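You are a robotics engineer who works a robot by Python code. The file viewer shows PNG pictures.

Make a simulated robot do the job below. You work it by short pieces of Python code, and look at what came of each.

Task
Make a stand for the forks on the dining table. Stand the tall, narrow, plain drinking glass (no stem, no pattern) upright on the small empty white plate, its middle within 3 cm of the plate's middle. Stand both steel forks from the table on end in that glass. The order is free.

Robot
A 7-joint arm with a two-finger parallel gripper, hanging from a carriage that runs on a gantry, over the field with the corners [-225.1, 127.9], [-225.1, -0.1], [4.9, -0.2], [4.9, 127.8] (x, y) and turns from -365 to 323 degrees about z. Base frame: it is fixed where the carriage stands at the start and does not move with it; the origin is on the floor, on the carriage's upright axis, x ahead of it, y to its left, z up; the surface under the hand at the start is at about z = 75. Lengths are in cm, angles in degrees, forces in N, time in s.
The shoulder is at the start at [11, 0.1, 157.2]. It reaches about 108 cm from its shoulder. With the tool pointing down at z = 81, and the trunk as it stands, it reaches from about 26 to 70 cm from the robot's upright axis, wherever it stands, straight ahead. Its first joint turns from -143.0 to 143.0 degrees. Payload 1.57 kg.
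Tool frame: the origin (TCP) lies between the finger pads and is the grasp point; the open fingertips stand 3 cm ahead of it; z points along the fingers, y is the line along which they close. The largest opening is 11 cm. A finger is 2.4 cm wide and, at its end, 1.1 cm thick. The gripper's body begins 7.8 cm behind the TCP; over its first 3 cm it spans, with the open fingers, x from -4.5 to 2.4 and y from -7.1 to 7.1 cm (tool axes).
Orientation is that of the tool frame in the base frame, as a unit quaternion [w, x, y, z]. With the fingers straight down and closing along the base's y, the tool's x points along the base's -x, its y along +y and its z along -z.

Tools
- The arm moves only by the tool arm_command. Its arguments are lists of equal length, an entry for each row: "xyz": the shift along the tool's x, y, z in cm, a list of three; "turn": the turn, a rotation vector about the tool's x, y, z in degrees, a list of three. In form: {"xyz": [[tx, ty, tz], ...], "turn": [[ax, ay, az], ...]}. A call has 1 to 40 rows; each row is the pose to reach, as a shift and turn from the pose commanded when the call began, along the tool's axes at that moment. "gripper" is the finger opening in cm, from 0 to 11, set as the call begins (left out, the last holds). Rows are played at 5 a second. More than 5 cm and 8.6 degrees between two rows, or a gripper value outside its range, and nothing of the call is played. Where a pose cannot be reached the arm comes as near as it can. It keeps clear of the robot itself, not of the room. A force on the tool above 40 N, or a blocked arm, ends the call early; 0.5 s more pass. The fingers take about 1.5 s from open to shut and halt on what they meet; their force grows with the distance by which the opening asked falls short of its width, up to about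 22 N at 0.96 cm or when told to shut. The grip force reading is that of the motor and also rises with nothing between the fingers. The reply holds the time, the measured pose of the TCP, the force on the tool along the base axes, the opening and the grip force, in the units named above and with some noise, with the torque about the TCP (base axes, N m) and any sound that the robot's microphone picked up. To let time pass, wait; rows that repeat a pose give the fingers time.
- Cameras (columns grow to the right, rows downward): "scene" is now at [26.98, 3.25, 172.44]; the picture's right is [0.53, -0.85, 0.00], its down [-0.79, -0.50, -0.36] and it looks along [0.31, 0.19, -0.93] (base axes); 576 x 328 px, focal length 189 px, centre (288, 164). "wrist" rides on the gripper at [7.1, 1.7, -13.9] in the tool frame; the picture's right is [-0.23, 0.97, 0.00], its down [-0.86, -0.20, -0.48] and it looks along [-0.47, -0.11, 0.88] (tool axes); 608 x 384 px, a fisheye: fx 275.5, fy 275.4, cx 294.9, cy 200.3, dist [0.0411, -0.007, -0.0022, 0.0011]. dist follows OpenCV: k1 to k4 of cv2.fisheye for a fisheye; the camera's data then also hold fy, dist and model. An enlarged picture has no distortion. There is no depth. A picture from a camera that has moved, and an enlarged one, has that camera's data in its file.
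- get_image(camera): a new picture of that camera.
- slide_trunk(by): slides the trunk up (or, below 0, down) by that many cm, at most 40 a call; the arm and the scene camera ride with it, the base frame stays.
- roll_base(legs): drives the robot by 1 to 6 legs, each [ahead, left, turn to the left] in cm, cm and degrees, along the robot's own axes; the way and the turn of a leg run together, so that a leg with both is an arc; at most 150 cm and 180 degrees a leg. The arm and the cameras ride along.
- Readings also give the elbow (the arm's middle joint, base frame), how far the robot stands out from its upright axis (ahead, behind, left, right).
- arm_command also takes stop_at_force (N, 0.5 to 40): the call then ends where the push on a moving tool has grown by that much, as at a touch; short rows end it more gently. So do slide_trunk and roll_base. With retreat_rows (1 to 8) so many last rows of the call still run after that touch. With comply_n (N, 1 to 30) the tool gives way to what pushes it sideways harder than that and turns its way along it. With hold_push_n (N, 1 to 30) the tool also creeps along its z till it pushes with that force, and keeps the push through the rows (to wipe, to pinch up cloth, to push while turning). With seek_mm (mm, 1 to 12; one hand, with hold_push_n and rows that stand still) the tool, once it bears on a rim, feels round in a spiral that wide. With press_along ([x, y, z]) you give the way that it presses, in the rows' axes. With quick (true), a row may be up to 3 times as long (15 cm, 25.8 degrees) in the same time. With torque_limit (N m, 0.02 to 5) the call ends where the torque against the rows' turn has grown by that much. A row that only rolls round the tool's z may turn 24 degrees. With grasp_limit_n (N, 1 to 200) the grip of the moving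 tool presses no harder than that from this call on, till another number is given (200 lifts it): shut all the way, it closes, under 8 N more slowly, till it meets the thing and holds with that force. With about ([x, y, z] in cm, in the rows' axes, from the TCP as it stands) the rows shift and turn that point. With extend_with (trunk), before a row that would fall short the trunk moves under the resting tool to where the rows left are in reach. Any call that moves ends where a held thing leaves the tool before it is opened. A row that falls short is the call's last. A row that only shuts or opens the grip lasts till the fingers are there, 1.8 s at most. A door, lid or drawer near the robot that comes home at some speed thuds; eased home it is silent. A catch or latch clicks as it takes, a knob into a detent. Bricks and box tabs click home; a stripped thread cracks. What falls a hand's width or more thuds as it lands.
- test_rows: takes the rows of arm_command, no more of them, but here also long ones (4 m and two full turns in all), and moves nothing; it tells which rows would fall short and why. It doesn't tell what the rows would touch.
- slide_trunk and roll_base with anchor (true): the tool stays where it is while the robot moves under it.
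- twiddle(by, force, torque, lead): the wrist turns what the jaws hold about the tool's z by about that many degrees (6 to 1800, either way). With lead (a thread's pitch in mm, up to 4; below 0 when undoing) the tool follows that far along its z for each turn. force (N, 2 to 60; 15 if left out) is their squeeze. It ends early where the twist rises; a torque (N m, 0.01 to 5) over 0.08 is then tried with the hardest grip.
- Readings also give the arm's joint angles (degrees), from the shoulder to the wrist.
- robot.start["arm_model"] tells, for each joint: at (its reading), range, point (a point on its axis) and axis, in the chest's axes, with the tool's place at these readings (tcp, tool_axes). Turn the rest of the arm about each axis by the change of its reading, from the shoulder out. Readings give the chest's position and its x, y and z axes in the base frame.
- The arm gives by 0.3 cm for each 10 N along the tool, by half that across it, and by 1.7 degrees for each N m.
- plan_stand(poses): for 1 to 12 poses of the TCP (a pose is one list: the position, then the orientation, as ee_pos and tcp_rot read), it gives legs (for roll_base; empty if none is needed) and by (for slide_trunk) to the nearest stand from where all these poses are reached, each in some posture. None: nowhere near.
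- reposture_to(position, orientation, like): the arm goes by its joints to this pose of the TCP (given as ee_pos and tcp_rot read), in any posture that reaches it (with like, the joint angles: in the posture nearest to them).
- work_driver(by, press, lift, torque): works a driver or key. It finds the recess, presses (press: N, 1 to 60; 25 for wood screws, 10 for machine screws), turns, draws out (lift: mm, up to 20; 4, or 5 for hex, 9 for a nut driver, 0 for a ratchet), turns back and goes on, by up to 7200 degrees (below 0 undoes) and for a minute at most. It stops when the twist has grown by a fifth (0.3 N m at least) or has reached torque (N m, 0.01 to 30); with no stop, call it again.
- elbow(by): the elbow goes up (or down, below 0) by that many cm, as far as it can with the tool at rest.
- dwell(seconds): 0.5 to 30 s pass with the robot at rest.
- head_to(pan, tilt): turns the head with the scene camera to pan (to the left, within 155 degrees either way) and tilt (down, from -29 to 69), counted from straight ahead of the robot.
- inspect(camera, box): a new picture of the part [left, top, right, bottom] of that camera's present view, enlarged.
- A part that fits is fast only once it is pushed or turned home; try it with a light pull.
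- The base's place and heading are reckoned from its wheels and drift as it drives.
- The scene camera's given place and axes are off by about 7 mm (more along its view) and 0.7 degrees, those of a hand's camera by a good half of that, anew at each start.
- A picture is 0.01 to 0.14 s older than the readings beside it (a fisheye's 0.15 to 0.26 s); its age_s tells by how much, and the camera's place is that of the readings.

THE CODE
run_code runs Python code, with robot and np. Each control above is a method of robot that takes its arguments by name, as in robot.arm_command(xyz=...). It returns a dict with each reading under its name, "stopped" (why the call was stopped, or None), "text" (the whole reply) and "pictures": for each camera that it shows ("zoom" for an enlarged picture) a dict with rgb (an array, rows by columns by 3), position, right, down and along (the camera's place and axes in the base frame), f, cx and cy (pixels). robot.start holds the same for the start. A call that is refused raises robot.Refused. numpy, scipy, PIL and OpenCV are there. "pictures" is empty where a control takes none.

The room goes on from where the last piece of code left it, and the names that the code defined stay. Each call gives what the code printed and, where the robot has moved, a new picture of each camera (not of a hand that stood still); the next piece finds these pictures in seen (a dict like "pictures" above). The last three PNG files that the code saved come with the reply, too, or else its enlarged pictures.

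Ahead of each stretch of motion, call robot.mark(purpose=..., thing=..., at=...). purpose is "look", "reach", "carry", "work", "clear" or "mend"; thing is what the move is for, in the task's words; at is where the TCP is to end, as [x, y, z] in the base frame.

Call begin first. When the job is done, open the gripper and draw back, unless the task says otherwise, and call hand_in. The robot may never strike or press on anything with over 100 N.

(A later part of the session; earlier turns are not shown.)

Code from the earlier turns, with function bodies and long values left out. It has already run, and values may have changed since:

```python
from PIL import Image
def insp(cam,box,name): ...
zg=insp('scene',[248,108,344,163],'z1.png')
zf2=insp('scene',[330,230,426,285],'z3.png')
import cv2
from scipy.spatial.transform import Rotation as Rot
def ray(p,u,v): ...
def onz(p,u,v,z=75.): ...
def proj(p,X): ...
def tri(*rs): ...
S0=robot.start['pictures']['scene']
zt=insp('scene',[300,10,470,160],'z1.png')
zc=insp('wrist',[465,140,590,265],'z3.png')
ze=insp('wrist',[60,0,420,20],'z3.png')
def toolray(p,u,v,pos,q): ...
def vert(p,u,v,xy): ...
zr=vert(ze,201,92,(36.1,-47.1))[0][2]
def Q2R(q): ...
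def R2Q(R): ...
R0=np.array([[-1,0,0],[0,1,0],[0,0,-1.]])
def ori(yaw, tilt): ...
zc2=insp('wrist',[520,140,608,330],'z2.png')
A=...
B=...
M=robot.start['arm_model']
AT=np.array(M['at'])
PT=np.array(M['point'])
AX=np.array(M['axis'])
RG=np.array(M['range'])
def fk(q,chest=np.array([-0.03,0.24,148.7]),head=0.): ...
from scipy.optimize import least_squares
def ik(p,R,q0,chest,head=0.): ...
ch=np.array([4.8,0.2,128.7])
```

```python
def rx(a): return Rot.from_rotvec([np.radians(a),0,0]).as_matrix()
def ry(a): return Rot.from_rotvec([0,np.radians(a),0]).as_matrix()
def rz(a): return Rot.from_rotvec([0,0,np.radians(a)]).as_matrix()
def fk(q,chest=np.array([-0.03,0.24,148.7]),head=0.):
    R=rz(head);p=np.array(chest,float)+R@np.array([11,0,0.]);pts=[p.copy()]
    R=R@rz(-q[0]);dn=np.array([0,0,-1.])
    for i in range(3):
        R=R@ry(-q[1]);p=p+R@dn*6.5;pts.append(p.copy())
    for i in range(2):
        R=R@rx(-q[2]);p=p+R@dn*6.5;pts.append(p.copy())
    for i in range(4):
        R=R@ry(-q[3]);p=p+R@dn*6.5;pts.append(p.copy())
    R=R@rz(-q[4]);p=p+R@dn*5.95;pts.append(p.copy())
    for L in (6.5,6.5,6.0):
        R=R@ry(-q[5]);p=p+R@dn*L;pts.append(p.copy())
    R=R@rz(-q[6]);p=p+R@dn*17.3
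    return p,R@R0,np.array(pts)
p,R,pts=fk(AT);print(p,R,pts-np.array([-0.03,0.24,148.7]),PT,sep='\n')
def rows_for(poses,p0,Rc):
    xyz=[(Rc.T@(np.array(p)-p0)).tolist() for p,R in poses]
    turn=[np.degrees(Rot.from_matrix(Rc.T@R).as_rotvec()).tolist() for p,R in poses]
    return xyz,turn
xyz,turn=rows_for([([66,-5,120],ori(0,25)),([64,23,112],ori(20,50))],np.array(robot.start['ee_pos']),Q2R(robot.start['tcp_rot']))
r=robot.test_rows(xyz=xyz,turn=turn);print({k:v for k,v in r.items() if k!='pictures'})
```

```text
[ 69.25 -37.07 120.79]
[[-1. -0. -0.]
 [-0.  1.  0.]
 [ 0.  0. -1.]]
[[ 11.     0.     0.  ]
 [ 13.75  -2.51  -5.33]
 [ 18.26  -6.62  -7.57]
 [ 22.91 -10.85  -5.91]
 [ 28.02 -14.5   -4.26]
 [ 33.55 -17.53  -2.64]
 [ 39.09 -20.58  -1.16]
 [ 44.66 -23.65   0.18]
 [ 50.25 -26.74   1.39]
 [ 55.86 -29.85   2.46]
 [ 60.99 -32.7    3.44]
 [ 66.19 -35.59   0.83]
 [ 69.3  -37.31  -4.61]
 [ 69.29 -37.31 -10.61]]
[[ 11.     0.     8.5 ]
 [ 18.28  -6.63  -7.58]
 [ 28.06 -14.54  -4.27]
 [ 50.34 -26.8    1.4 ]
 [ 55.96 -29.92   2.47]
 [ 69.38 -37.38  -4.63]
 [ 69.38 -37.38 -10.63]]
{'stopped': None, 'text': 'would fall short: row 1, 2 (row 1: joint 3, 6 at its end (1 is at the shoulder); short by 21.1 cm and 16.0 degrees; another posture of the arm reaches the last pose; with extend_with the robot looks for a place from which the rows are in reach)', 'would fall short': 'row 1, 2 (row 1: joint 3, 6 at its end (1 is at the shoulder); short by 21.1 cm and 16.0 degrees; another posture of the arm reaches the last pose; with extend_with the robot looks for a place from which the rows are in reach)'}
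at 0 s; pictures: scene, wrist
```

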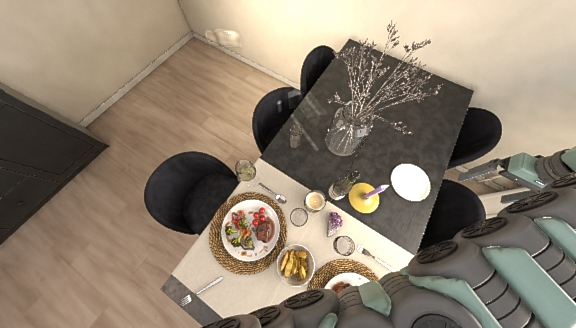

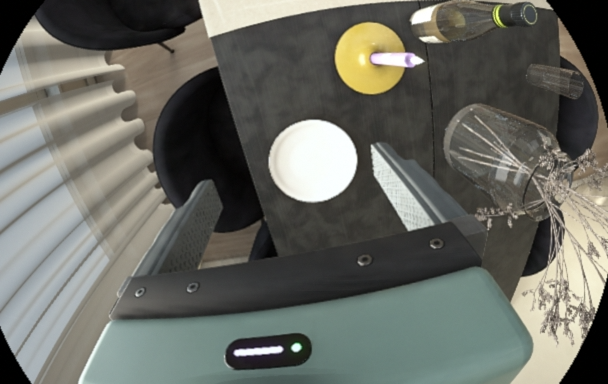

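```python
p,R,pts=fk(AT)
# arm radius from the silhouette
for uv in [(230,317),(300,291),(380,283),(420,250),(470,222),(500,190),(550,180)]:
    o,d=ray(S0,*uv)
    dense=np.vstack([np.linspace(pts[i],pts[i+1],10) for i in range(len(pts)-1)])
    dist=np.linalg.norm(np.cross(dense-o,d),axis=1);print(uv,dist.min().round(1),dist.argmin()/10)
OBS={'bottle':(59,-6.2,3.9,98),'neck':(59,-6.2,1.7,107),'candle':(64.6,-19.75,1.5,102),'cglass':(47.9,1.1,4.5,86),'t1':(37.4,3.8,4,85),'t2':(37.7,-19.8,4,85),
 'w2':(36.1,-47.1,4,97),'w1':(40.75,34.9,4,97),'vase':(88,4.3,10,103),'table':(60,0,200,81)}
def cyl_d(P,c):
    dr=np.hypot(P[:,0]-c[0],P[:,1]-c[1])-c[2];dz=P[:,2]-c[3]
    return np.where((dr>0)&(dz>0),np.hypot(dr,dz),np.maximum(dr,dz))
def clear(q,ch,head=0):
    pts=fk(q,ch,head)[2];out={}
    for n,c in OBS.items(): out[n]=(cyl_d(pts,c)-np.r_[[7]*9,[5.5]*5]).min()
    n=min(out,key=out.get);return n,round(out[n],1)
GAIN=np.array([1,3,2,4,1,3,1.])
def ik(p,R,q0,chest,head=0.,w=0.01):
    def f(q):
        a,b,_=fk(q,chest,head)
        return np.r_[a-p,Rot.from_matrix(b@R.T).as_rotvec()*30,w*0.1*(q-q0)*GAIN,w*q[2]]
    s=least_squares(f,np.clip(q0,RG[:,0]+.1,RG[:,1]-.1),bounds=(RG[:,0],RG[:,1]))
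    return s.x,np.linalg.norm(s.fun[:6])
def survey(name,p,R,bx,trunks,by=0,head=0):
    for tz in trunks:
        ch=np.array([bx,by,148.7+tz]);a=np.degrees(np.arctan2(p[1]-by,p[0]-bx-11))
        for q0 in ([-a,30,0,-10,0,5,0.],[-a,10,0,15,0,-10,0.]):
            q,e=ik(np.array(p,float),R,np.array(q0),ch,head)
            if e<0.3: print(name,'bx',bx,'tz',tz,q.round(0),'elbow',fk(q,ch,head)[2][8].round(0),clear(q,ch,head))
for tilt in (45,60,75):
    survey('glass%d'%tilt,[72.2,26.9,85],ori(22,tilt),0,(0,-10,-20,-30))
    survey('plate%d'%tilt,[83.7,-36.4,86],ori(-18,tilt),0,(-10,-20,-30))
    survey('plate%d'%tilt,[83.7,-36.4,86],ori(-18,tilt),4.8,(-10,-20,-30))
```

```text
(230, 317) 6.6 0.5
(300, 291) 5.7 1.9
(380, 283) 3.8 3.6
(420, 250) 5.0 4.7
(470, 222) 5.0 5.9
(500, 190) 6.4 6.8
(550, 180) 4.5 7.7
glass45 bx 0 tz 0 [-45.  28.  15. -17. -14.  10.  10.] elbow [ 47.  19. 125.] ('table', np.float64(10.7))
glass45 bx 0 tz 0 [-25.   8.  -0.  16.  -3. -14.   4.] elbow [ 35.  11. 107.] ('table', np.float64(10.7))
glass45 bx 0 tz -10 [-25.   7.  -0.  22.  -2. -22.   3.] elbow [ 35.  11. 100.] ('t1', np.float64(8.4))
glass45 bx 0 tz -20 [-25.   8.  -0.  26.  -2. -28.   2.] elbow [37. 12. 94.] ('t1', np.float64(1.7))
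glass45 bx 0 tz -30 [-25.  10.  -0.  29.  -2. -34.   1.] elbow [40. 13. 89.] ('t1', np.float64(-3.2))
plate45 bx 0 tz -10 [  26.   27.    2.   -7. -133.    4.  125.] elbow [ 51. -22. 118.] ('candle', np.float64(4.1))
plate45 bx 0 tz -10 [ 30.  20.  -0.   5.  14. -12. -20.] elbow [ 47. -21. 111.] ('candle', np.float64(3.6))
plate45 bx 0 tz -20 [ 29.  35.   1. -15.  84.  -3. -93.] elbow [ 52. -23. 120.] ('candle', np.float64(4.3))
plate45 bx 0 tz -20 [ 30.  18.  -0.  13.   9. -20. -13.] elbow [ 46. -20. 103.] ('candle', np.float64(3.1))
plate45 bx 0 tz -30 [ 67.  37. -28.  -9.  23.  -7.  -5.] elbow [ 47. -24. 115.] ('candle', np.float64(4.1))
plate45 bx 0 tz -30 [ 30.  20.  -0.  16.   8. -26. -10.] elbow [ 47. -21.  97.] ('candle', np.float64(2.9))
plate45 bx 4.8 tz -10 [ 33.  31.  -1. -15. -44.   5.  34.] elbow [ 54. -24. 123.] ('candle', np.float64(4.5))
plate45 bx 4.8 tz -10 [ 32.  15.  -0.  12.  13. -17. -18.] elbow [ 47. -19. 106.] ('candle', np.float64(3.2))
plate45 bx 4.8 tz -20 [ 55.  37. -21. -17. -41.   4.  53.] elbow [ 53. -24. 122.] ('candle', np.float64(4.4))
plate45 bx 4.8 tz -20 [ 32.  15.  -0.  18.  11. -24. -14.] elbow [ 47. -20.  99.] ('candle', np.float64(2.9))
plate45 bx 4.8 tz -30 [ 32.  17.   0.  20.  10. -29. -11.] elbow [ 49. -21.  95.] ('t2', np.float64(0.5))
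glass60 bx 0 tz 0 [-45.  25.  13. -17.  -6.  18.   9.] elbow [ 44.  18. 120.] ('table', np.float64(7.1))
glass60 bx 0 tz 0 [-24.   6.  -0.  14.  -9.  -5.   9.] elbow [ 31.  10. 105.] ('table', np.float64(7.2))
glass60 bx 0 tz -10 [-25.   5.  -0.  22.  -4. -13.   4.] elbow [31.  9. 97.] ('t1', np.float64(5.6))
glass60 bx 0 tz -20 [-25.   5.  -0.  27.  -3. -20.   3.] elbow [32. 10. 90.] ('t1', np.float64(-0.5))
glass60 bx 0 tz -30 [-25.   7.  -0.  30.  -3. -27.   2.] elbow [35. 11. 85.] ('table', np.float64(-5.6))
plate60 bx 0 tz -10 [ 31.  27.  -0. -10. -28.   8.  19.] elbow [ 49. -22. 116.] ('candle', np.float64(2.9))
plate60 bx 0 tz -10 [ 31.  16.  -1.   7.  32.  -7. -37.] elbow [ 43. -19. 105.] ('candle', np.float64(2.9))
plate60 bx 0 tz -20 [ 44.  34. -12. -17. -10.   9.  12.] elbow [ 50. -24. 117.] ('candle', np.float64(2.9))
plate60 bx 0 tz -20 [ 31.  15.  -0.  15.  16. -15. -18.] elbow [ 42. -19.  97.] ('candle', np.float64(2.9))
plate60 bx 0 tz -30 [ 76.  37. -36. -11.   7.   2.  17.] elbow [ 45. -23. 112.] ('candle', np.float64(3.2))
plate60 bx 0 tz -30 [ 31.  16.  -0.  18.  13. -21. -12.] elbow [ 44. -19.  91.] ('t2', np.float64(-2.0))
plate60 bx 4.8 tz -10 [ 34.  30.  -0. -17. -22.  13.  10.] elbow [ 53. -24. 119.] ('candle', np.float64(2.8))
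plate60 bx 4.8 tz -10 [ 33.  12.  -0.  13.  26. -10. -30.] elbow [ 43. -18. 102.] ('candle', np.float64(2.8))
plate60 bx 4.8 tz -20 [ 67.  35. -31. -17.   5.  10.  13.] elbow [ 50. -23. 117.] ('candle', np.float64(2.9))
plate60 bx 4.8 tz -20 [ 33.  12.   0.  19.  17. -17. -18.] elbow [ 43. -18.  95.] ('t2', np.float64(2.6))
plate60 bx 4.8 tz -30 [ 34.  13.   0.  22.  14. -23. -13.] elbow [ 45. -19.  89.] ('t2', np.float64(-4.6))
glass75 bx 0 tz 0 [-25.  21.   0. -14.   3.  23.  -0.] elbow [ 42.  15. 113.] ('table', np.float64(3.0))
glass75 bx 0 tz 0 [-24.   7.  -0.   9.   8.   6.  -8.] elbow [ 31.   9. 103.] ('table', np.float64(3.0))
glass75 bx 0 tz -10 [-80.  24.  33. -17. -11.  21.  20.] elbow [ 38.  20. 112.] ('table', np.float64(3.0))
glass75 bx 0 tz -10 [-24.   4.  -1.  19. -13.  -4.  11.] elbow [28.  8. 94.] ('table', np.float64(3.0))
glass75 bx 0 tz -20 [-25.   3.  -0.  25.  -5. -11.   5.] elbow [29.  8. 87.] ('table', np.float64(-1.1))
glass75 bx 0 tz -30 [-25.   4.  -0.  29.  -4. -18.   3.] elbow [31.  9. 81.] ('table', np.float64(-8.4))
plate75 bx 0 tz -10 [ 32.  22.  -0.  -7. -22.  12.  14.] elbow [ 45. -21. 109.] ('candle', np.float64(3.0))
plate75 bx 0 tz -10 [  30.   17.    1.    2.  140.   -7. -145.] elbow [ 42. -19. 104.] ('candle', np.float64(3.0))
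plate75 bx 0 tz -20 [ 45.  31. -11. -17.  -7.  17.   4.] elbow [ 48. -24. 112.] ('candle', np.float64(3.0))
plate75 bx 0 tz -20 [ 31.  13.  -0.  13.  38.  -7. -40.] elbow [ 40. -18.  93.] ('t2', np.float64(1.3))
plate75 bx 0 tz -30 [ 66.  37. -32. -17.  14.  13.  12.] elbow [ 46. -22. 109.] ('candle', np.float64(3.0))
plate75 bx 0 tz -30 [ 31.  13.   0.  18.  21. -13. -20.] elbow [ 41. -18.  87.] ('t2', np.float64(-5.4))
plate75 bx 4.8 tz -10 [ 35.  26.  -0. -15. -19.  19.   7.] elbow [ 50. -23. 112.] ('candle', np.float64(3.0))
plate75 bx 4.8 tz -10 [ 36.  12.  -1.  10.  91.  -5. -97.] elbow [ 41. -17.  99.] ('candle', np.float64(3.0))
plate75 bx 4.8 tz -20 [ 70.  32. -29. -17.   6.  17.   2.] elbow [ 48. -24. 112.] ('candle', np.float64(3.0))
plate75 bx 4.8 tz -20 [ 34.  10.   0.  17.  35.  -9. -35.] elbow [ 40. -17.  91.] ('t2', np.float64(-1.1))
plate75 bx 4.8 tz -30 [ 34.  10.   0.  22.  22. -15. -20.] elbow [ 42. -18.  85.] ('t2', np.float64(-6.5))
at 0 s; pictures: none, as the robot has not moved
```

```python
from scipy.interpolate import CubicSpline, PchipInterpolator
from scipy.spatial.transform import RotationSpline
def path(keys,step=4.0,astep=7.0,ease=True):
    # keys: rows of x,y,z,yaw,tilt[,roll]; smooth curve, evenly paced with soft ends
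    K=np.array([list(k)+[0]*(6-len(k)) for k in keys],float)
    d=np.maximum(np.linalg.norm(np.diff(K[:,:3],axis=0),axis=1)/step,np.linalg.norm(np.diff(K[:,3:],axis=0),axis=1)/astep)
    s=np.r_[0,np.cumsum(d)]
    f=PchipInterpolator(s,K) if len(K)>2 else (lambda u:K[0]+np.outer(np.atleast_1d(u)/s[-1],K[1]-K[0]))
    u=np.linspace(0,s[-1],600);V=f(u)
    dd=np.maximum(np.linalg.norm(np.diff(V[:,:3],axis=0),axis=1)/step,np.linalg.norm(np.diff(V[:,3:],axis=0),axis=1)/astep)
    L=np.r_[0,np.cumsum(dd)]
    n=int(np.ceil(L[-1]))+(2 if ease else 0)
    w=np.ones(n)
    if ease and n>=4: w[0]=w[-1]=0.35;w[1]=w[-2]=0.75
    t=np.cumsum(w)/w.sum()*L[-1]
    V=f(np.interp(t,L,u))
    return [(v[:3],ori(v[3],v[4])@rz(v[5])) for v in V],V
def simulate(poses,q,ch,head=0,show=True,every=1):
    Qs=[]
    for i,(p,R) in enumerate(poses):
        q,e=ik(p,R,q,ch,head);Qs.append(q)
        if show and (i%every==0 or i==len(poses)-1 or e>0.2): print(i,p.round(1),q.round(0),'err %.1f'%e,'elb',fk(q,ch,head)[2][8].round(0),*clear(q,ch,head))
    return q
ch0=np.array([0,0.1,148.7])
P1,V=path([[69.4,-37.35,120.75,0,0],[67,-16,121,0,25],[65,4,117,10,42],[63.5,18,105,20,50],[64.4,23.7,93,22,50]])
q=simulate(P1,AT,ch0,every=2)
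xyz,turn=rows_for(P1,np.array(robot.start['ee_pos']),Q2R(robot.start['tcp_rot']))
print(robot.test_rows(xyz=xyz,turn=turn)['text'])
P2,V=path([[64.4,23.7,93,22,50],[72.2,26.9,85,22,50]]);q=simulate(P2,q,ch0,every=9)
P3,V=path([[72.2,26.9,85,22,50],[71,26,97,22,50],[67,15,116,14,50],[66.5,-6,121,-3,50],[71,-26,119,-14,50],[81,-35.5,108,-10,50],[83.7,-36.4,101,-8,50]]);q=simulate(P3,q,ch0,every=2)
```

```text
0 [ 69.2 -36.  120.8] [ 51.  37. -13.  -4.  10. -30. -26.] err 0.0 elb [ 49. -27. 152.] candle 33.7
2 [ 68.5 -29.3 120.9] [ 75.  26. -33.  11. -11. -39. -17.] err 0.0 elb [ 44. -23. 141.] candle 31.4
3 [ 68.  -25.4 121. ] [ 76.  24. -36.  12. -16. -39. -16.] err 1.9 elb [ 44. -21. 140.] neck 30.4
4 [ 67.6 -21.6 121. ] [ 71.  22. -36.  13. -22. -39. -17.] err 4.6 elb [ 45. -18. 138.] neck 27.7
5 [ 67.2 -17.8 121. ] [ 37.  14. -36.  27. -66. -39. -47.] err 2.8 elb [ 45.  -0. 134.] neck 22.6
6 [ 66.8 -13.9 120.9] [ 29.  14. -36.  30. -70. -39. -50.] err 1.5 elb [ 44.   4. 134.] neck 23.4
8 [ 66.   -6.3 119.9] [ 11.  13. -32.  34. -69. -39. -54.] err 0.0 elb [ 41.  10. 133.] neck 21.8
10 [ 65.3   1.1 118. ] [ -4.  10. -26.  37. -56. -39. -49.] err 0.0 elb [ 37.  14. 127.] neck 19.4
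11 [ 64.9   4.8 116.7] [ -7.   9. -36.  37. -67. -33. -57.] err 0.3 elb [ 34.  17. 130.] neck 18.6
12 [ 64.5   8.1 114.9] [-11.   8. -36.  37. -62. -31. -55.] err 0.5 elb [ 31.  19. 128.] neck 17.6
14 [ 63.8  14.  109.9] [-13.   1.  -3.  36.  -1. -34.  -7.] err 0.0 elb [ 29.   6. 113.] neck 16.2
16 [ 63.5  18.8 103.8] [-19.   0.  -0.  33.   1. -28.  -1.] err 0.0 elb [ 27.   5. 110.] neck 16.2
18 [63.9 22.3 97. ] [-23.   0.  -0.  29.  -1. -23.   2.] err 0.0 elb [ 26.   6. 107.] w1 14.5
20 [64.4 23.7 93. ] [-25.   1.  -0.  27.  -3. -20.   3.] err 0.0 elb [ 26.   7. 106.] w1 11.8
would fall short: row 4, 5, 6, 7, 8, 9, 10, 11, 12, 13, 14, 15, 16, 17, 18, 19, 20, 21 (row 4: joint 3, 6 at its end (1 is at the shoulder); short by 2.5 cm and 3.0 degrees; another posture of the arm reaches the last pose; with extend_with the robot looks for a place from which the rows are in reach)
0 [65.3 24.  92.1] [-25.   1.   0.  26.  -3. -19.   3.] err 0.0 elb [ 26.   7. 106.] w1 11.7
4 [72.2 26.9 85. ] [-25.   7.   0.  16.  -3. -11.   4.] err 0.0 elb [ 33.  10. 106.] table 9.6
0 [72.1 26.9 86.4] [-25.   7.  -0.  17.  -3. -13.   4.] err 0.0 elb [ 33.  10. 107.] table 11.0
2 [71.5 26.4 93.2] [-24.   5.   0.  22.  -2. -18.   3.] err 0.0 elb [ 32.  10. 108.] w1 14.6
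4 [ 70.3  25.1 100.9] [-24.   5.   0.  27.  -2. -24.   2.] err 0.0 elb [ 32.   9. 110.] w1 18.4
6 [ 68.8  22.  108. ] [-22.   5.   0.  31.  -2. -30.   2.] err 0.0 elb [ 33.   9. 113.] t1 19.6
8 [ 67.3  17.4 114.2] [-18.   5.  -0.  35.  -2. -35.   1.] err 0.0 elb [ 33.   7. 115.] t1 20.6
10 [ 66.8  10.6 117.9] [-16.   6. -16.  37. -33. -36. -27.] err 0.1 elb [ 33.  14. 120.] neck 20.4
11 [ 66.7   6.8 119.1] [-12.   9. -36.  37. -63. -30. -51.] err 0.4 elb [ 32.  19. 130.] neck 20.1
12 [ 66.6   3.  120. ] [ -8.  10. -36.  37. -65. -30. -51.] err 1.0 elb [ 34.  18. 131.] neck 20.0
13 [ 66.5  -0.9 120.6] [ -3.  10. -36.  37. -66. -31. -52.] err 1.2 elb [ 35.  16. 131.] neck 19.9
14 [ 66.5  -4.8 121. ] [  1.  10. -36.  37. -66. -31. -54.] err 1.2 elb [ 37.  14. 131.] neck 19.9
15 [ 66.6  -8.7 121. ] [  7.  10. -36.  37. -64. -32. -55.] err 0.7 elb [ 38.  12. 131.] neck 19.9
16 [ 67.1 -12.6 120.8] [ 11.   9. -22.  37. -41. -37. -40.] err 0.1 elb [ 39.   5. 125.] neck 19.9
18 [ 68.9 -20.3 120. ] [ 25.   8.  -1.  34.   8. -38.  -6.] err 0.0 elb [ 37. -11. 120.] neck 17.4
20 [ 71.8 -27.4 118.5] [ 31.  10.  -0.  30.  13. -34.  -8.] err 0.0 elb [ 38. -16. 120.] neck 18.1
22 [ 76.2 -32.3 114.3] [ 33.  13.  -0.  24.  16. -29. -15.] err 0.0 elb [ 40. -19. 120.] neck 17.9
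24 [ 80.7 -35.3 108.6] [ 34.  15.  -0.  17.  19. -23. -23.] err 0.0 elb [ 42. -21. 120.] candle 15.9
26 [ 83.3 -36.4 102.3] [ 34.  18.  -0.  11.  25. -17. -34.] err 0.0 elb [ 44. -22. 120.] candle 12.7
27 [ 83.7 -36.4 101. ] [ 34.  18.  -0.   9.  27. -16. -37.] err 0.0 elb [ 45. -22. 120.] candle 12.2
at 0 s; pictures: scene, wrist
```

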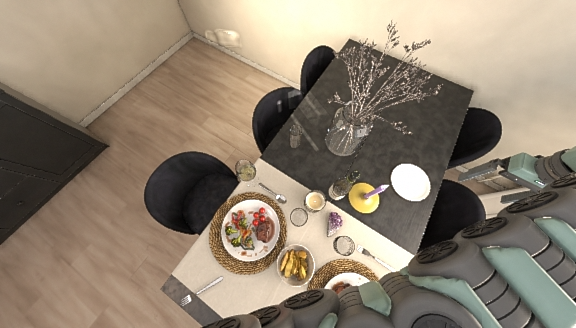

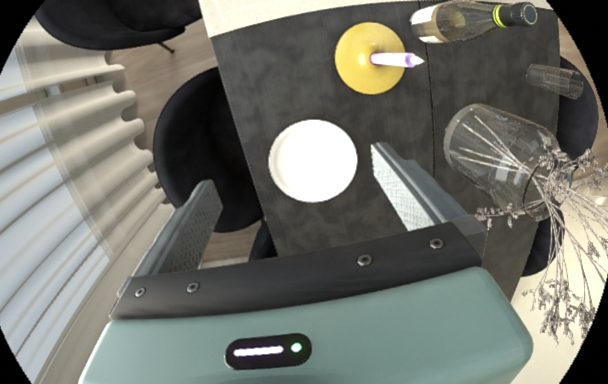

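```python
def jpath(Qk,ch,head=0,step=4.0,astep=7.0):
    Qk=np.array(Qk,float)
    s=np.r_[0,np.cumsum(np.linalg.norm(np.diff(Qk,axis=0)*GAIN,axis=1))]
    f=PchipInterpolator(s,Qk)
    u=np.linspace(0,s[-1],300);F=[fk(q,ch,head) for q in f(u)]
    dd=[max(np.linalg.norm(F[i+1][0]-F[i][0])/step,np.degrees(Rot.from_matrix(F[i+1][1]@F[i][1].T).magnitude())/astep) for i in range(len(F)-1)]
    L=np.r_[0,np.cumsum(dd)];n=int(np.ceil(L[-1]))+2
    w=np.ones(n);w[0]=w[-1]=0.35;w[1]=w[-2]=0.75
    Q=f(np.interp(np.cumsum(w)/w.sum()*L[-1],L,u))
    return [fk(q,ch,head)[:2] for q in Q],Q
def desc(p,R):
    z=R[:,2];return '%s tilt %.0f yaw %.0f'%(p.round(1),np.degrees(np.arccos(-z[2])),np.degrees(np.arctan2(-R[0,1],R[1,1])))
TILT=55
qa=ik(np.array([68,-6,114.5]),ori(-6,48),np.array([6,5,0,35,0,-35,0.]),ch0)[0]
qb=ik(np.array([65,16,106]),ori(16,54),np.array([-18,1,0,33,0,-28,0.]),ch0)[0]
qc=ik(np.array([63.9,23.3,91.5]),ori(23.5,TILT),np.array([-25,1,0,27,0,-20,0.]),ch0)[0]
qm=np.array([29,17,-2,21,1,-35,-10.])
print(qa,qb,qc)
P1,Q1=jpath([AT,qm,qa,qb,qc],ch0)
for (p,R),q in zip(P1,Q1): print(desc(p,R),q.round(0),*clear(q,ch0))
cur_p=np.array(robot.start['ee_pos']);cur_R=Q2R(robot.start['tcp_rot'])
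xyz,turn=rows_for(P1,cur_p,cur_R)
print(robot.test_rows(xyz=xyz,turn=turn)['text'])
```

```text
[  6.19   4.72  -0.    35.99   0.15 -36.7   -0.08] [-16.75   0.09   0.    33.86  -0.61 -27.23   0.53] [-23.82  -0.18   0.01  25.73  -0.35 -15.79   0.43]
[ 70.2 -37.7 120.2] tilt 2 yaw -1 [ 42.  34.  -6.   0.   3. -33. -28.] candle 33.9
[ 72.  -38.4 118.9] tilt 6 yaw -4 [ 41.  32.  -6.   3.   3. -33. -25.] candle 32.9
[ 74.2 -38.5 117.2] tilt 12 yaw -8 [ 40.  29.  -5.   7.   2. -34. -22.] candle 31.0
[ 75.8 -37.4 115.5] tilt 18 yaw -12 [ 37.  25.  -4.  11.   2. -34. -18.] neck 26.3
[ 76.6 -34.8 114. ] tilt 24 yaw -15 [ 33.  21.  -3.  16.   1. -35. -14.] neck 21.3
[ 76.2 -31.1 113. ] tilt 30 yaw -16 [ 29.  17.  -2.  21.   1. -35. -10.] neck 17.6
[ 75.3 -27.4 113.8] tilt 36 yaw -17 [ 26.  14.  -1.  25.   1. -35.  -7.] neck 15.3
[ 74.4 -24.1 115.6] tilt 41 yaw -17 [ 23.  12.  -1.  28.   1. -36.  -5.] neck 14.6
[ 73.3 -20.7 117.2] tilt 45 yaw -16 [ 20.  10.  -1.  31.   1. -36.  -4.] neck 14.6
[ 72.  -17.2 118.2] tilt 49 yaw -14 [ 16.   9.  -0.  33.   0. -36.  -2.] neck 15.1
[ 70.6 -13.5 118.3] tilt 50 yaw -12 [ 13.   7.  -0.  34.   0. -37.  -1.] neck 15.9
[ 69.4 -10.  117.3] tilt 50 yaw -9 [ 10.   6.  -0.  36.   0. -37.  -1.] neck 15.8
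[ 68.3  -6.8 115.2] tilt 49 yaw -7 [  7.   5.  -0.  36.   0. -37.  -0.] neck 14.2
[ 67.4  -3.9 112.8] tilt 47 yaw -4 [  4.   4.  -0.  36.   0. -36.   0.] neck 12.5
[ 66.9  -0.5 110.9] tilt 46 yaw -1 [  1.   3.  -0.  36.  -0. -36.   0.] neck 11.4
[ 66.4   3.  109.3] tilt 46 yaw 3 [ -3.   2.  -0.  36.  -0. -34.   0.] neck 11.0
[ 65.9   6.6 108. ] tilt 47 yaw 6 [ -7.   2.  -0.  35.  -0. -33.   0.] neck 11.3
[ 65.4  10.3 106.9] tilt 49 yaw 10 [-11.   1.  -0.  35.  -0. -31.   0.] neck 12.3
[ 65.   14.1 106.1] tilt 52 yaw 14 [-15.   0.  -0.  34.  -1. -29.   1.] neck 13.9
[ 65.3  18.  105.6] tilt 56 yaw 18 [-19.   0.   0.  33.  -1. -25.   1.] neck 15.6
[ 65.4  20.8 103. ] tilt 58 yaw 21 [-21.  -0.   0.  31.  -1. -22.   1.] neck 16.5
[65.1 22.5 99.5] tilt 58 yaw 22 [-23.  -0.   0.  29.  -1. -20.   1.] w1 15.1
[64.6 23.2 95.7] tilt 57 yaw 23 [-24.  -0.   0.  28.  -0. -18.   0.] w1 12.8
[64.1 23.4 92.8] tilt 56 yaw 23 [-24.  -0.   0.  26.  -0. -16.   0.] w1 11.5
[63.9 23.3 91.5] tilt 55 yaw 24 [-24.  -0.   0.  26.  -0. -16.   0.] w1 11.1
every row is in reach
at 0 s; pictures: scene, wrist
```

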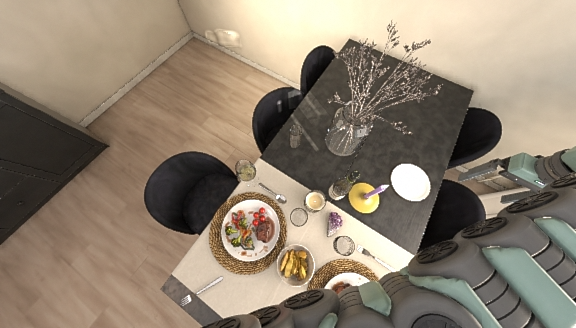

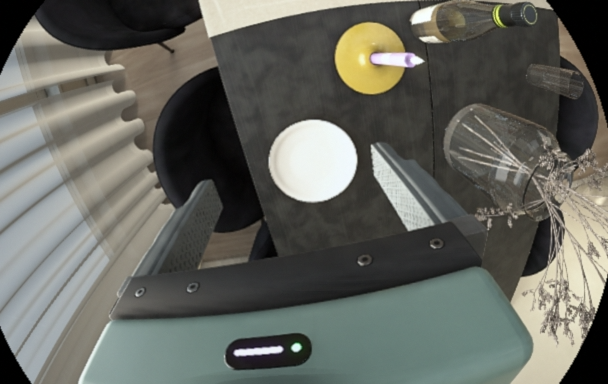

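```python
zt3=insp('scene',[310,70,450,150],'z1.png')
im=cv2.resize(zt3['rgb'],None,fx=2,fy=2,interpolation=cv2.INTER_CUBIC).copy()
cols=[(255,0,0),(0,255,0),(0,128,255),(255,255,0),(255,0,255)]
for c,b in zip(cols,[(zc,315,115),(zc,420,160),(zc,340,260),(zc,600,130),(zc2,560,40)]):
    o,d=ray(*b)
    for y in range(-20,26,5):
        X=o+d*(y-o[1])/d[1];u,v=proj(zt3,X)[0]*2
        cv2.circle(im,(int(u),int(v)),3,c,-1);cv2.putText(im,str(y),(int(u)+3,int(v)-3),0,0.35,c,1)
Image.fromarray(im).save('z2.png')
```

```text
z1.png (328, 576, 3) {'position': array([ 26.98,   3.25, 172.44]), 'right': array([ 0.53, -0.85,  0.  ]), 'down': array([-0.79, -0.5 , -0.36]), 'along': array([ 0.31,  0.19, -0.93]), 'f': 776.6, 'cx': -89.2, 'cy': 385.4, 'age_s': 0.12}
at 0 s; pictures: z1.png, z2.png
```

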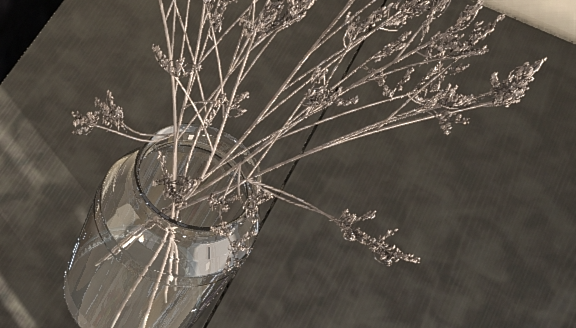

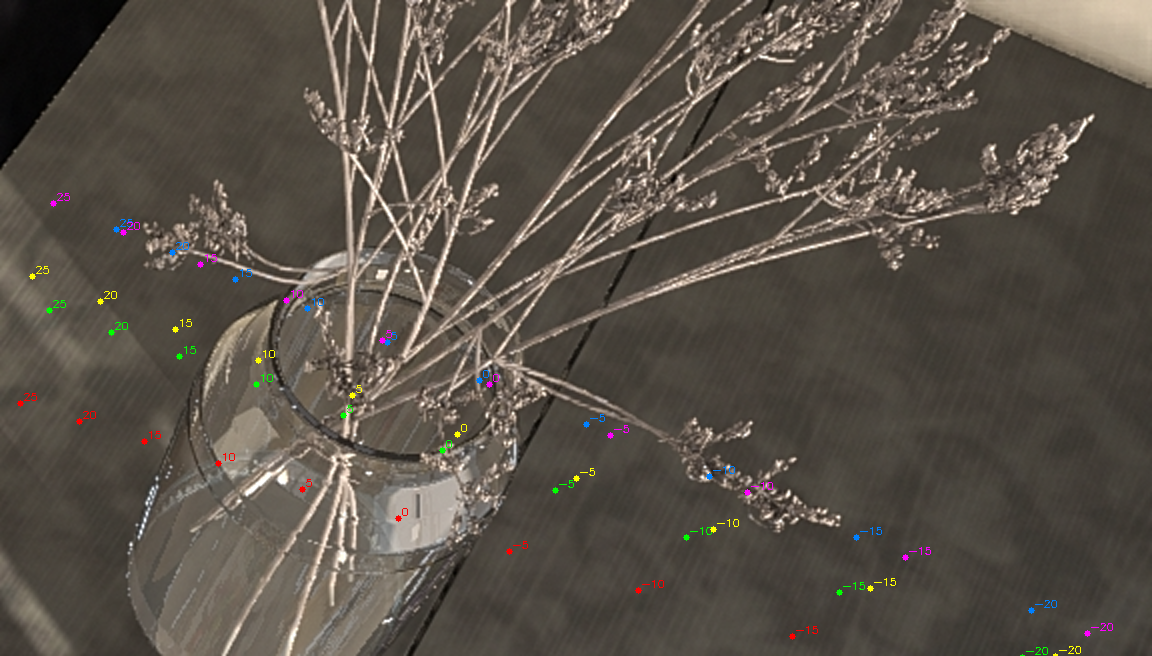

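```python
last=robot.start
def show(r):
    print({k:r[k] for k in ('t','stopped','ee_pos','force','ft_torque','opening','grasp_force','joint angles','elbow','chest position','robot x, y, heading') if k in r},desc(np.array(r['ee_pos']),Q2R(r['tcp_rot'])))
    ex=[l for l in r['text'].split('\n') if not any(l.startswith(k) for k in ('t:','ee_pos','tcp_rot','force:','ft_torque','opening','grasp_force','joint angles','elbow','trunk travel','robot x','stands out','chest','head pan'))]
    if ex: print(ex)
def sync(r):
    global cur_p,cur_R,last
    last=r;cur_p=np.array(r['ee_pos'],float);cur_R=Q2R(r['tcp_rot'])
def test(poses):
    xyz,turn=rows_for(poses,cur_p,cur_R);t=robot.test_rows(xyz=xyz,turn=turn)['text'];print(t);return t.startswith('every row')
def go(poses,**kw):
    global cur_p,cur_R,last
    xyz,turn=rows_for(poses,cur_p,cur_R)
    r=robot.arm_command(xyz=xyz,turn=turn,**kw);last=r;show(r)
    if r['stopped'] or 'short' in r['text']: sync(r)
    else:
        cur_p,cur_R=np.array(poses[-1][0],float),poses[-1][1]
        print('dev',(np.array(r['ee_pos'])-cur_p).round(2),np.degrees(Rot.from_matrix(Q2R(r['tcp_rot'])@cur_R.T).as_rotvec()).round(2))
    return r
robot.mark(purpose='reach',thing='tall plain drinking glass',at=P1[-1][0].tolist())
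r=go(P1)
```

```text
{'t': 5.5, 'stopped': None, 'ee_pos': [64.09, 23.56, 91.66], 'force': [0.2, -0.2, 1.3], 'ft_torque': [-0.01, 0.01, -0.02], 'opening': 11.0, 'grasp_force': 0.0, 'joint angles': [0.5, -1.7, -22.5, 24.4, -9.9, -14.8, -44.0], 'elbow': [22.07, 15.8, 108.89], 'chest position': [-0.02, 0.16, 148.81], 'robot x, y, heading': [-0.09, -0.21, -0.2]} [64.1 23.6 91.7] tilt 55 yaw 23
["joints allow a turn about the tool's z of: [250.0, -250.0]"]
dev [0.19 0.26 0.16] [ 0.15  0.17 -0.11]
at 6 s; pictures: scene, wrist
```

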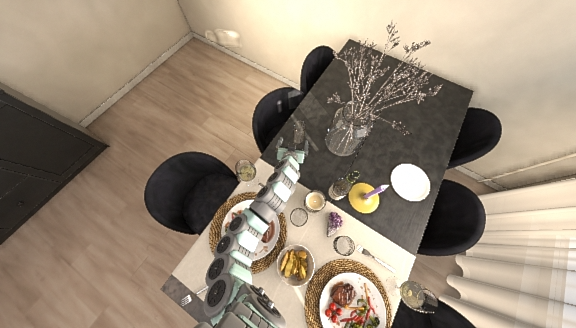

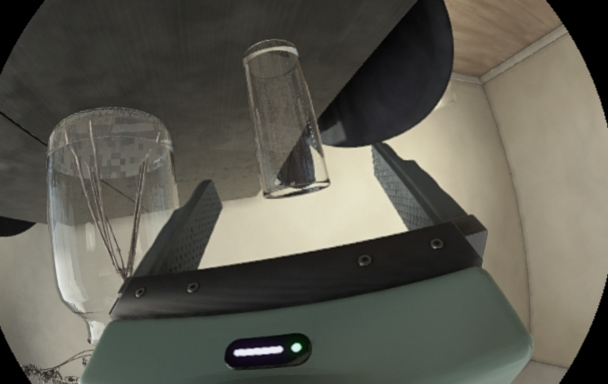

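```python
W1=seen['wrist'];S1=seen['scene']
g1=insp('wrist',[200,25,380,205],'z1.png')
f2s=insp('scene',[345,235,441,315],'z2.png')
f2t=insp('scene',[335,235,431,290],'z3.png')
print(clear(np.array(r['joint angles']),ch0))
```

```text
z1.png (608, 608, 3) {'position': array([49.32, 18.94, 93.7 ]), 'right': array([-0.26,  0.95,  0.19]), 'down': array([ 0.17, -0.15,  0.97]), 'along': array([ 0.95,  0.29, -0.12]), 'f': 785.3, 'cx': 321.7, 'cy': 593.9, 'age_s': 0.205}
z2.png (328, 576, 3) {'position': array([ 26.98,   3.25, 172.56]), 'right': array([ 0.53, -0.85,  0.  ]), 'down': array([-0.79, -0.5 , -0.36]), 'along': array([ 0.31,  0.19, -0.93]), 'f': 776.6, 'cx': -142.5, 'cy': -291.1, 'age_s': 0.12}
z3.png (328, 576, 3) {'position': array([ 26.98,   3.25, 172.56]), 'right': array([ 0.53, -0.85,  0.  ]), 'down': array([-0.79, -0.5 , -0.36]), 'along': array([ 0.31,  0.19, -0.93]), 'f': 1129.6, 'cx': -278.5, 'cy': -423.4, 'age_s': 0.12}
('w1', np.float64(11.1))
at 6 s; pictures: z1.png, z2.png, z3.png
```

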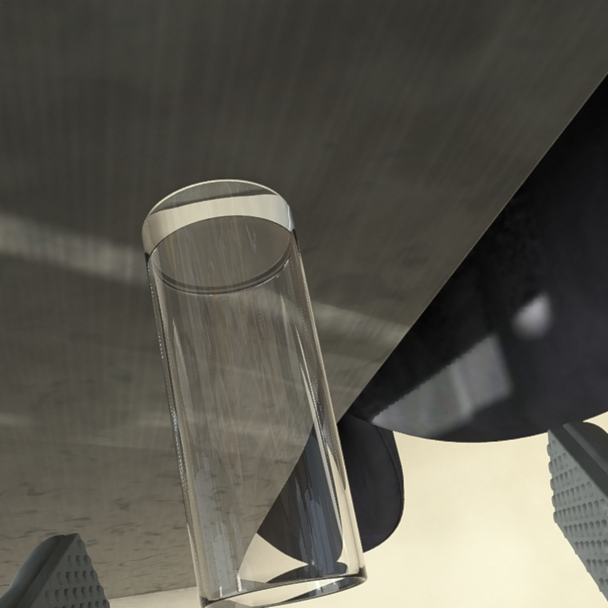

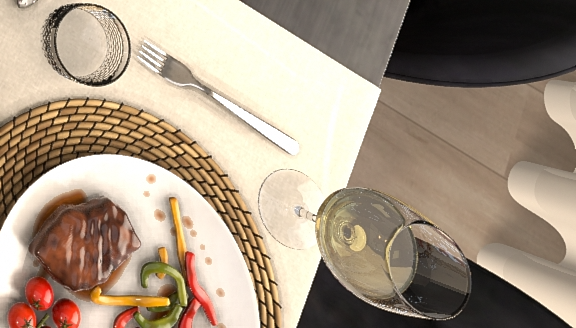

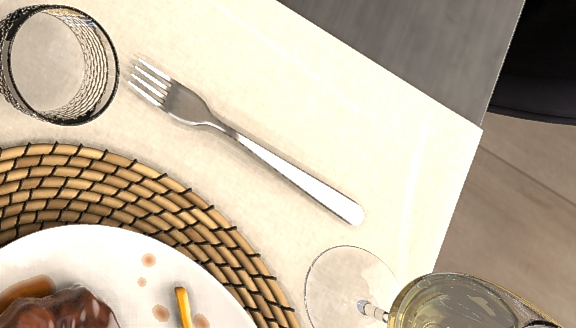

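```python
def circ(c,r,z,n=120):
    a=np.linspace(0,2*np.pi,n);return np.c_[c[0]+r*np.cos(a),c[1]+r*np.sin(a),np.full(n,z)]
def overlay(p,curves,name,scale=2):
    im=cv2.resize(p['rgb'],None,fx=scale,fy=scale,interpolation=cv2.INTER_CUBIC).copy()
    for C in curves:
        for u,v in proj(p,C)*scale:
            if np.isfinite(u) and abs(u)<1e4 and abs(v)<1e4: cv2.circle(im,(int(round(u)),int(round(v))),1,(255,0,0),-1)
    Image.fromarray(im).save(name)
def cdist(p,c,r,z,uv):
    P=proj(p,circ(c,r,z,720));return np.array([np.min(np.linalg.norm(P-np.array(x),axis=1)) for x in uv])
g2=insp('wrist',[245,150,345,220],'z2.png')
print('axis low',tri(ray(g1,224,254),ray(zg,283,203)),'top',tri(ray(W1,296,190),ray(zg,288,131)))
overlay(g1,[circ((72.19,26.87),2.9,75),circ((72.19,26.87),2.75,76.3),circ((72.19,26.87),3.15,89.3)],'z1.png')
overlay(g2,[circ((72.19,26.87),3.15,89.3)],'z3.png')
```

```text
z2.png (608, 608, 3) {'position': array([49.32, 18.94, 93.7 ]), 'right': array([-0.26,  0.95,  0.19]), 'down': array([ 0.17, -0.15,  0.97]), 'along': array([ 0.95,  0.29, -0.12]), 'f': 1641.9, 'cx': 303.4, 'cy': 397.5, 'age_s': 0.205}
axis low (array([70.1 , 25.01, 80.82]), [0.71, 0.71]) top (array([71.86, 26.37, 89.98]), [0.3, 0.3])
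at 6 s; pictures: z2.png, z1.png, z3.png
```

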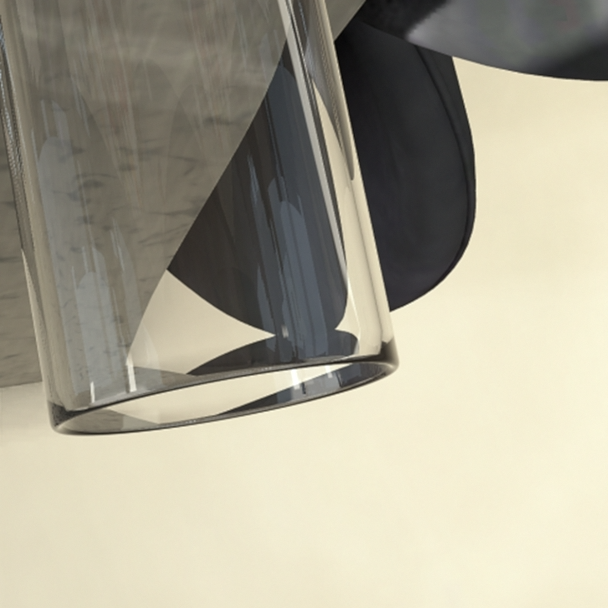

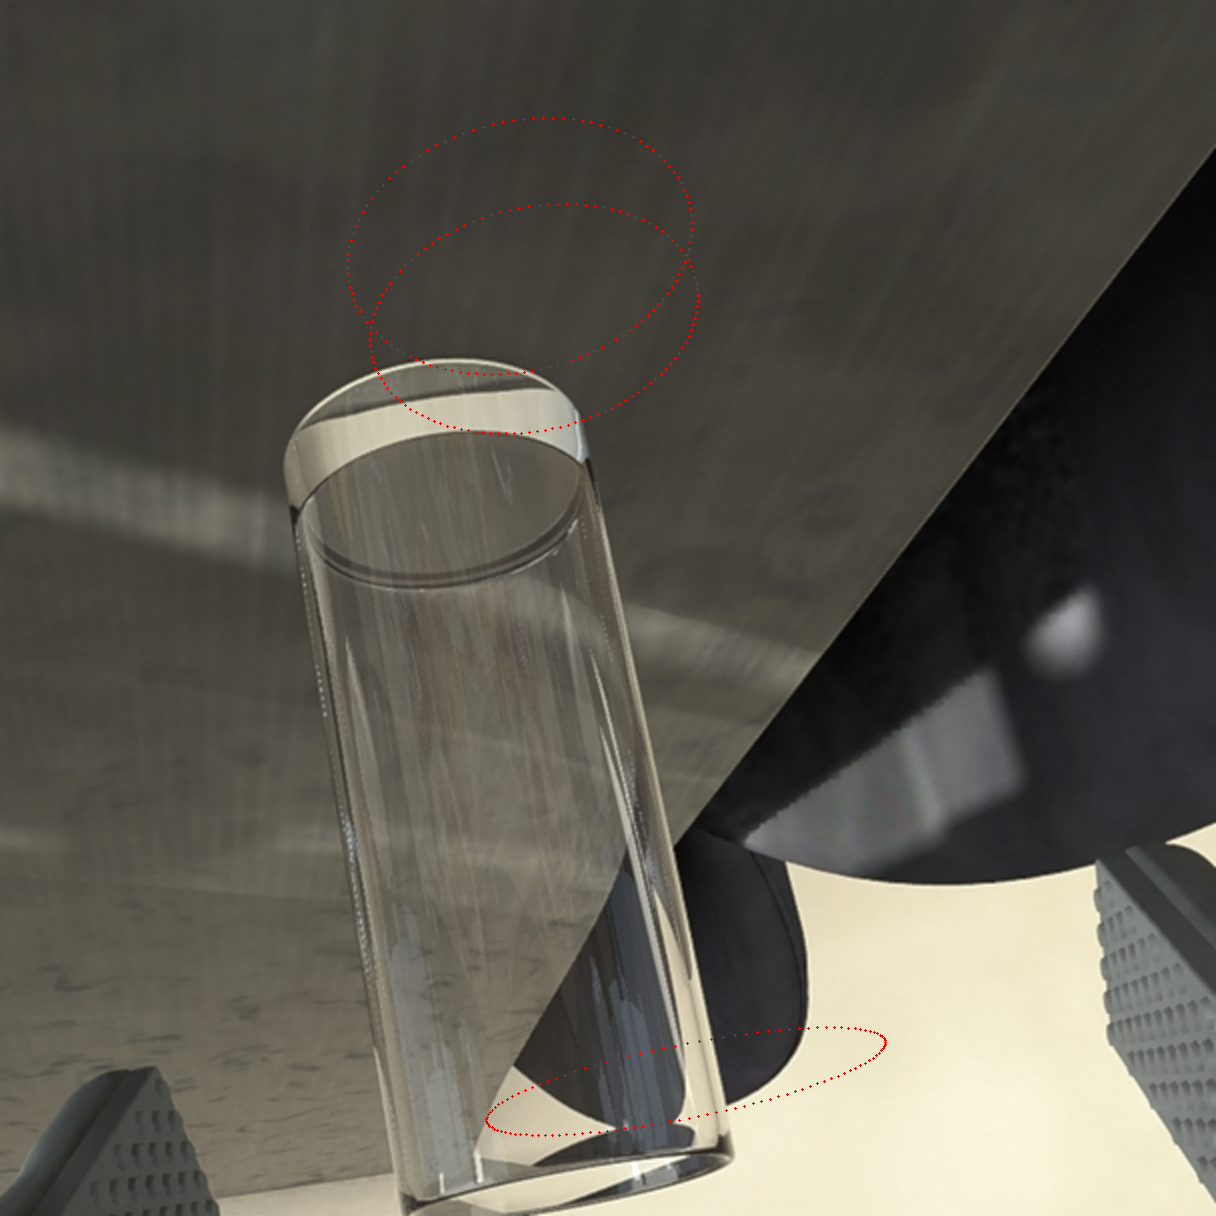

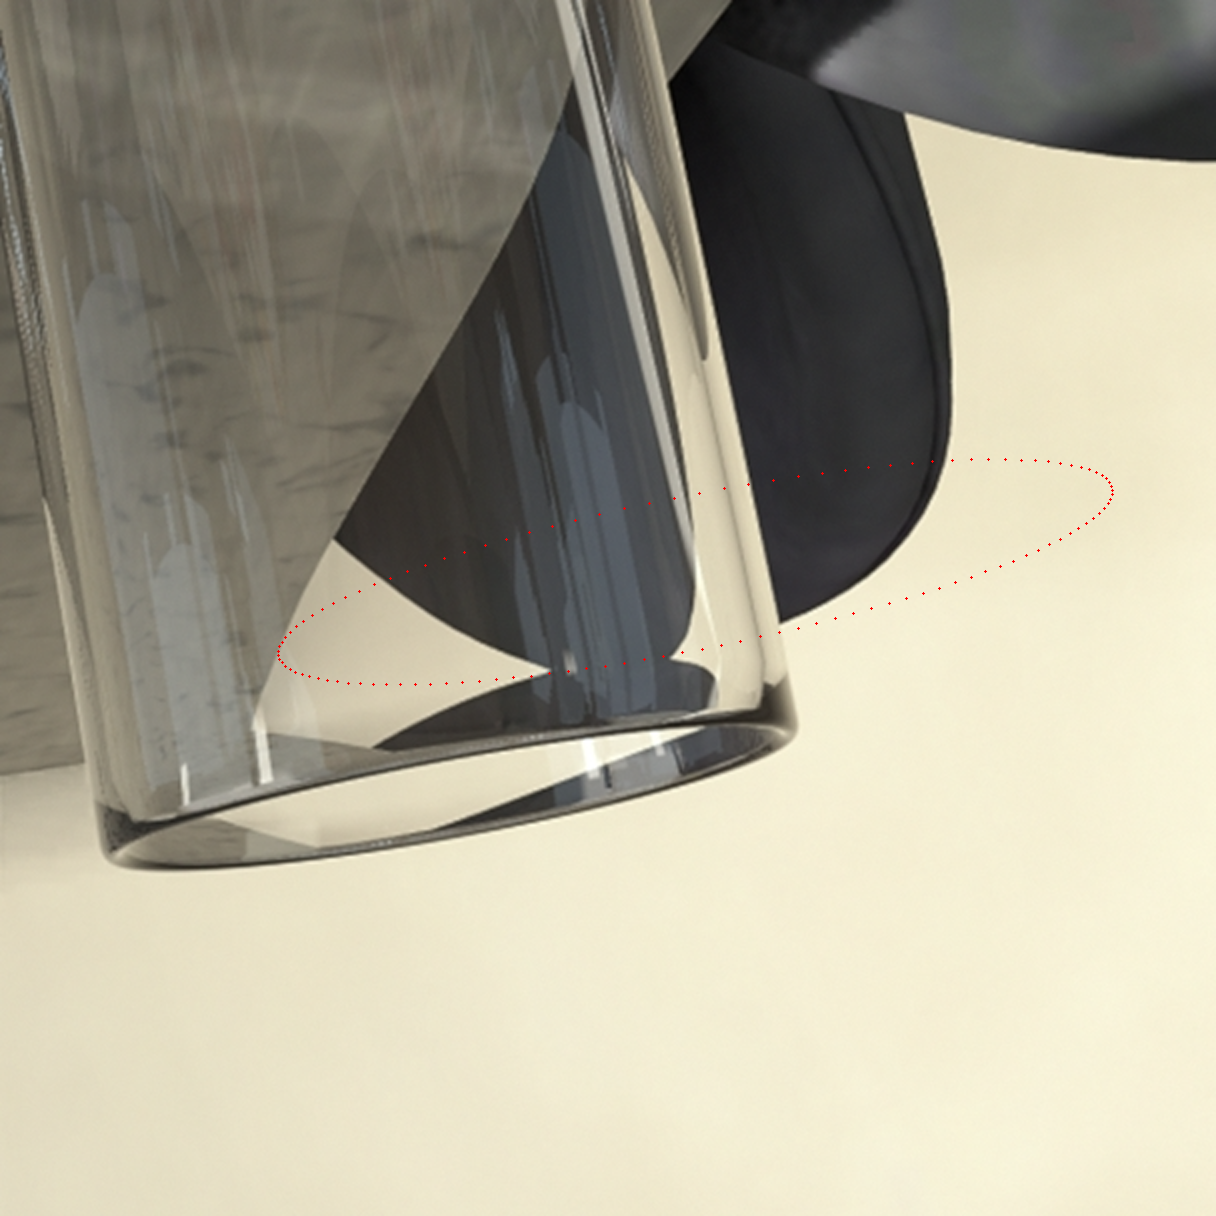

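```python
zg2=insp('scene',[248,118,344,173],'z1.png')
pe=np.array(last['ee_pos']);Re=Q2R(last['tcp_rot'])
tips=np.array([pe+Re@np.array([x,y,3.]) for x in (-1.2,0,1.2) for y in (-5.5,5.5)])
overlay(zg2,[tips,circ((72.19,26.87),3.15,89.3),circ((72.19,26.87),2.9,75)],'z1.png')
Wn=robot.get_image(camera='wrist')['pictures']['wrist']
overlay(Wn,[tips,circ((72.19,26.87),3.15,89.3),circ((72.19,26.87),2.9,75)],'z2.png')
print({k:v for k,v in Wn.items() if k!='rgb'})
print(proj(Wn,tips))
print(onz(g1,225,180),onz(g1,143,235),onz(g1,291,212))
```

```text
z1.png (328, 576, 3) {'position': array([ 26.98,   3.25, 172.56]), 'right': array([ 0.53, -0.85,  0.  ]), 'down': array([-0.79, -0.5 , -0.36]), 'along': array([ 0.31,  0.19, -0.93]), 'f': 1129.6, 'cx': 240.3, 'cy': 274.3, 'age_s': 0.12}
{'position': array([49.32, 18.94, 93.7 ]), 'right': array([-0.26,  0.95,  0.19]), 'down': array([ 0.17, -0.15,  0.97]), 'along': array([ 0.95,  0.29, -0.12]), 'f': 275.5, 'cx': 294.9, 'cy': 200.3, 'fy': 275.4, 'dist': array([ 0.04, -0.01, -0.  ,  0.  ]), 'model': 'fisheye', 'age_s': 0.205}
[[225.74 207.23]
 [379.29 175.48]
 [220.   192.78]
 [377.56 159.29]
 [214.1  177.6 ]
 [375.56 142.26]]
[74.71 26.03 75.  ] [77.94 23.24 75.  ] [76.58 28.96 75.  ]
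at 6 s; pictures: z1.png, z2.png
```

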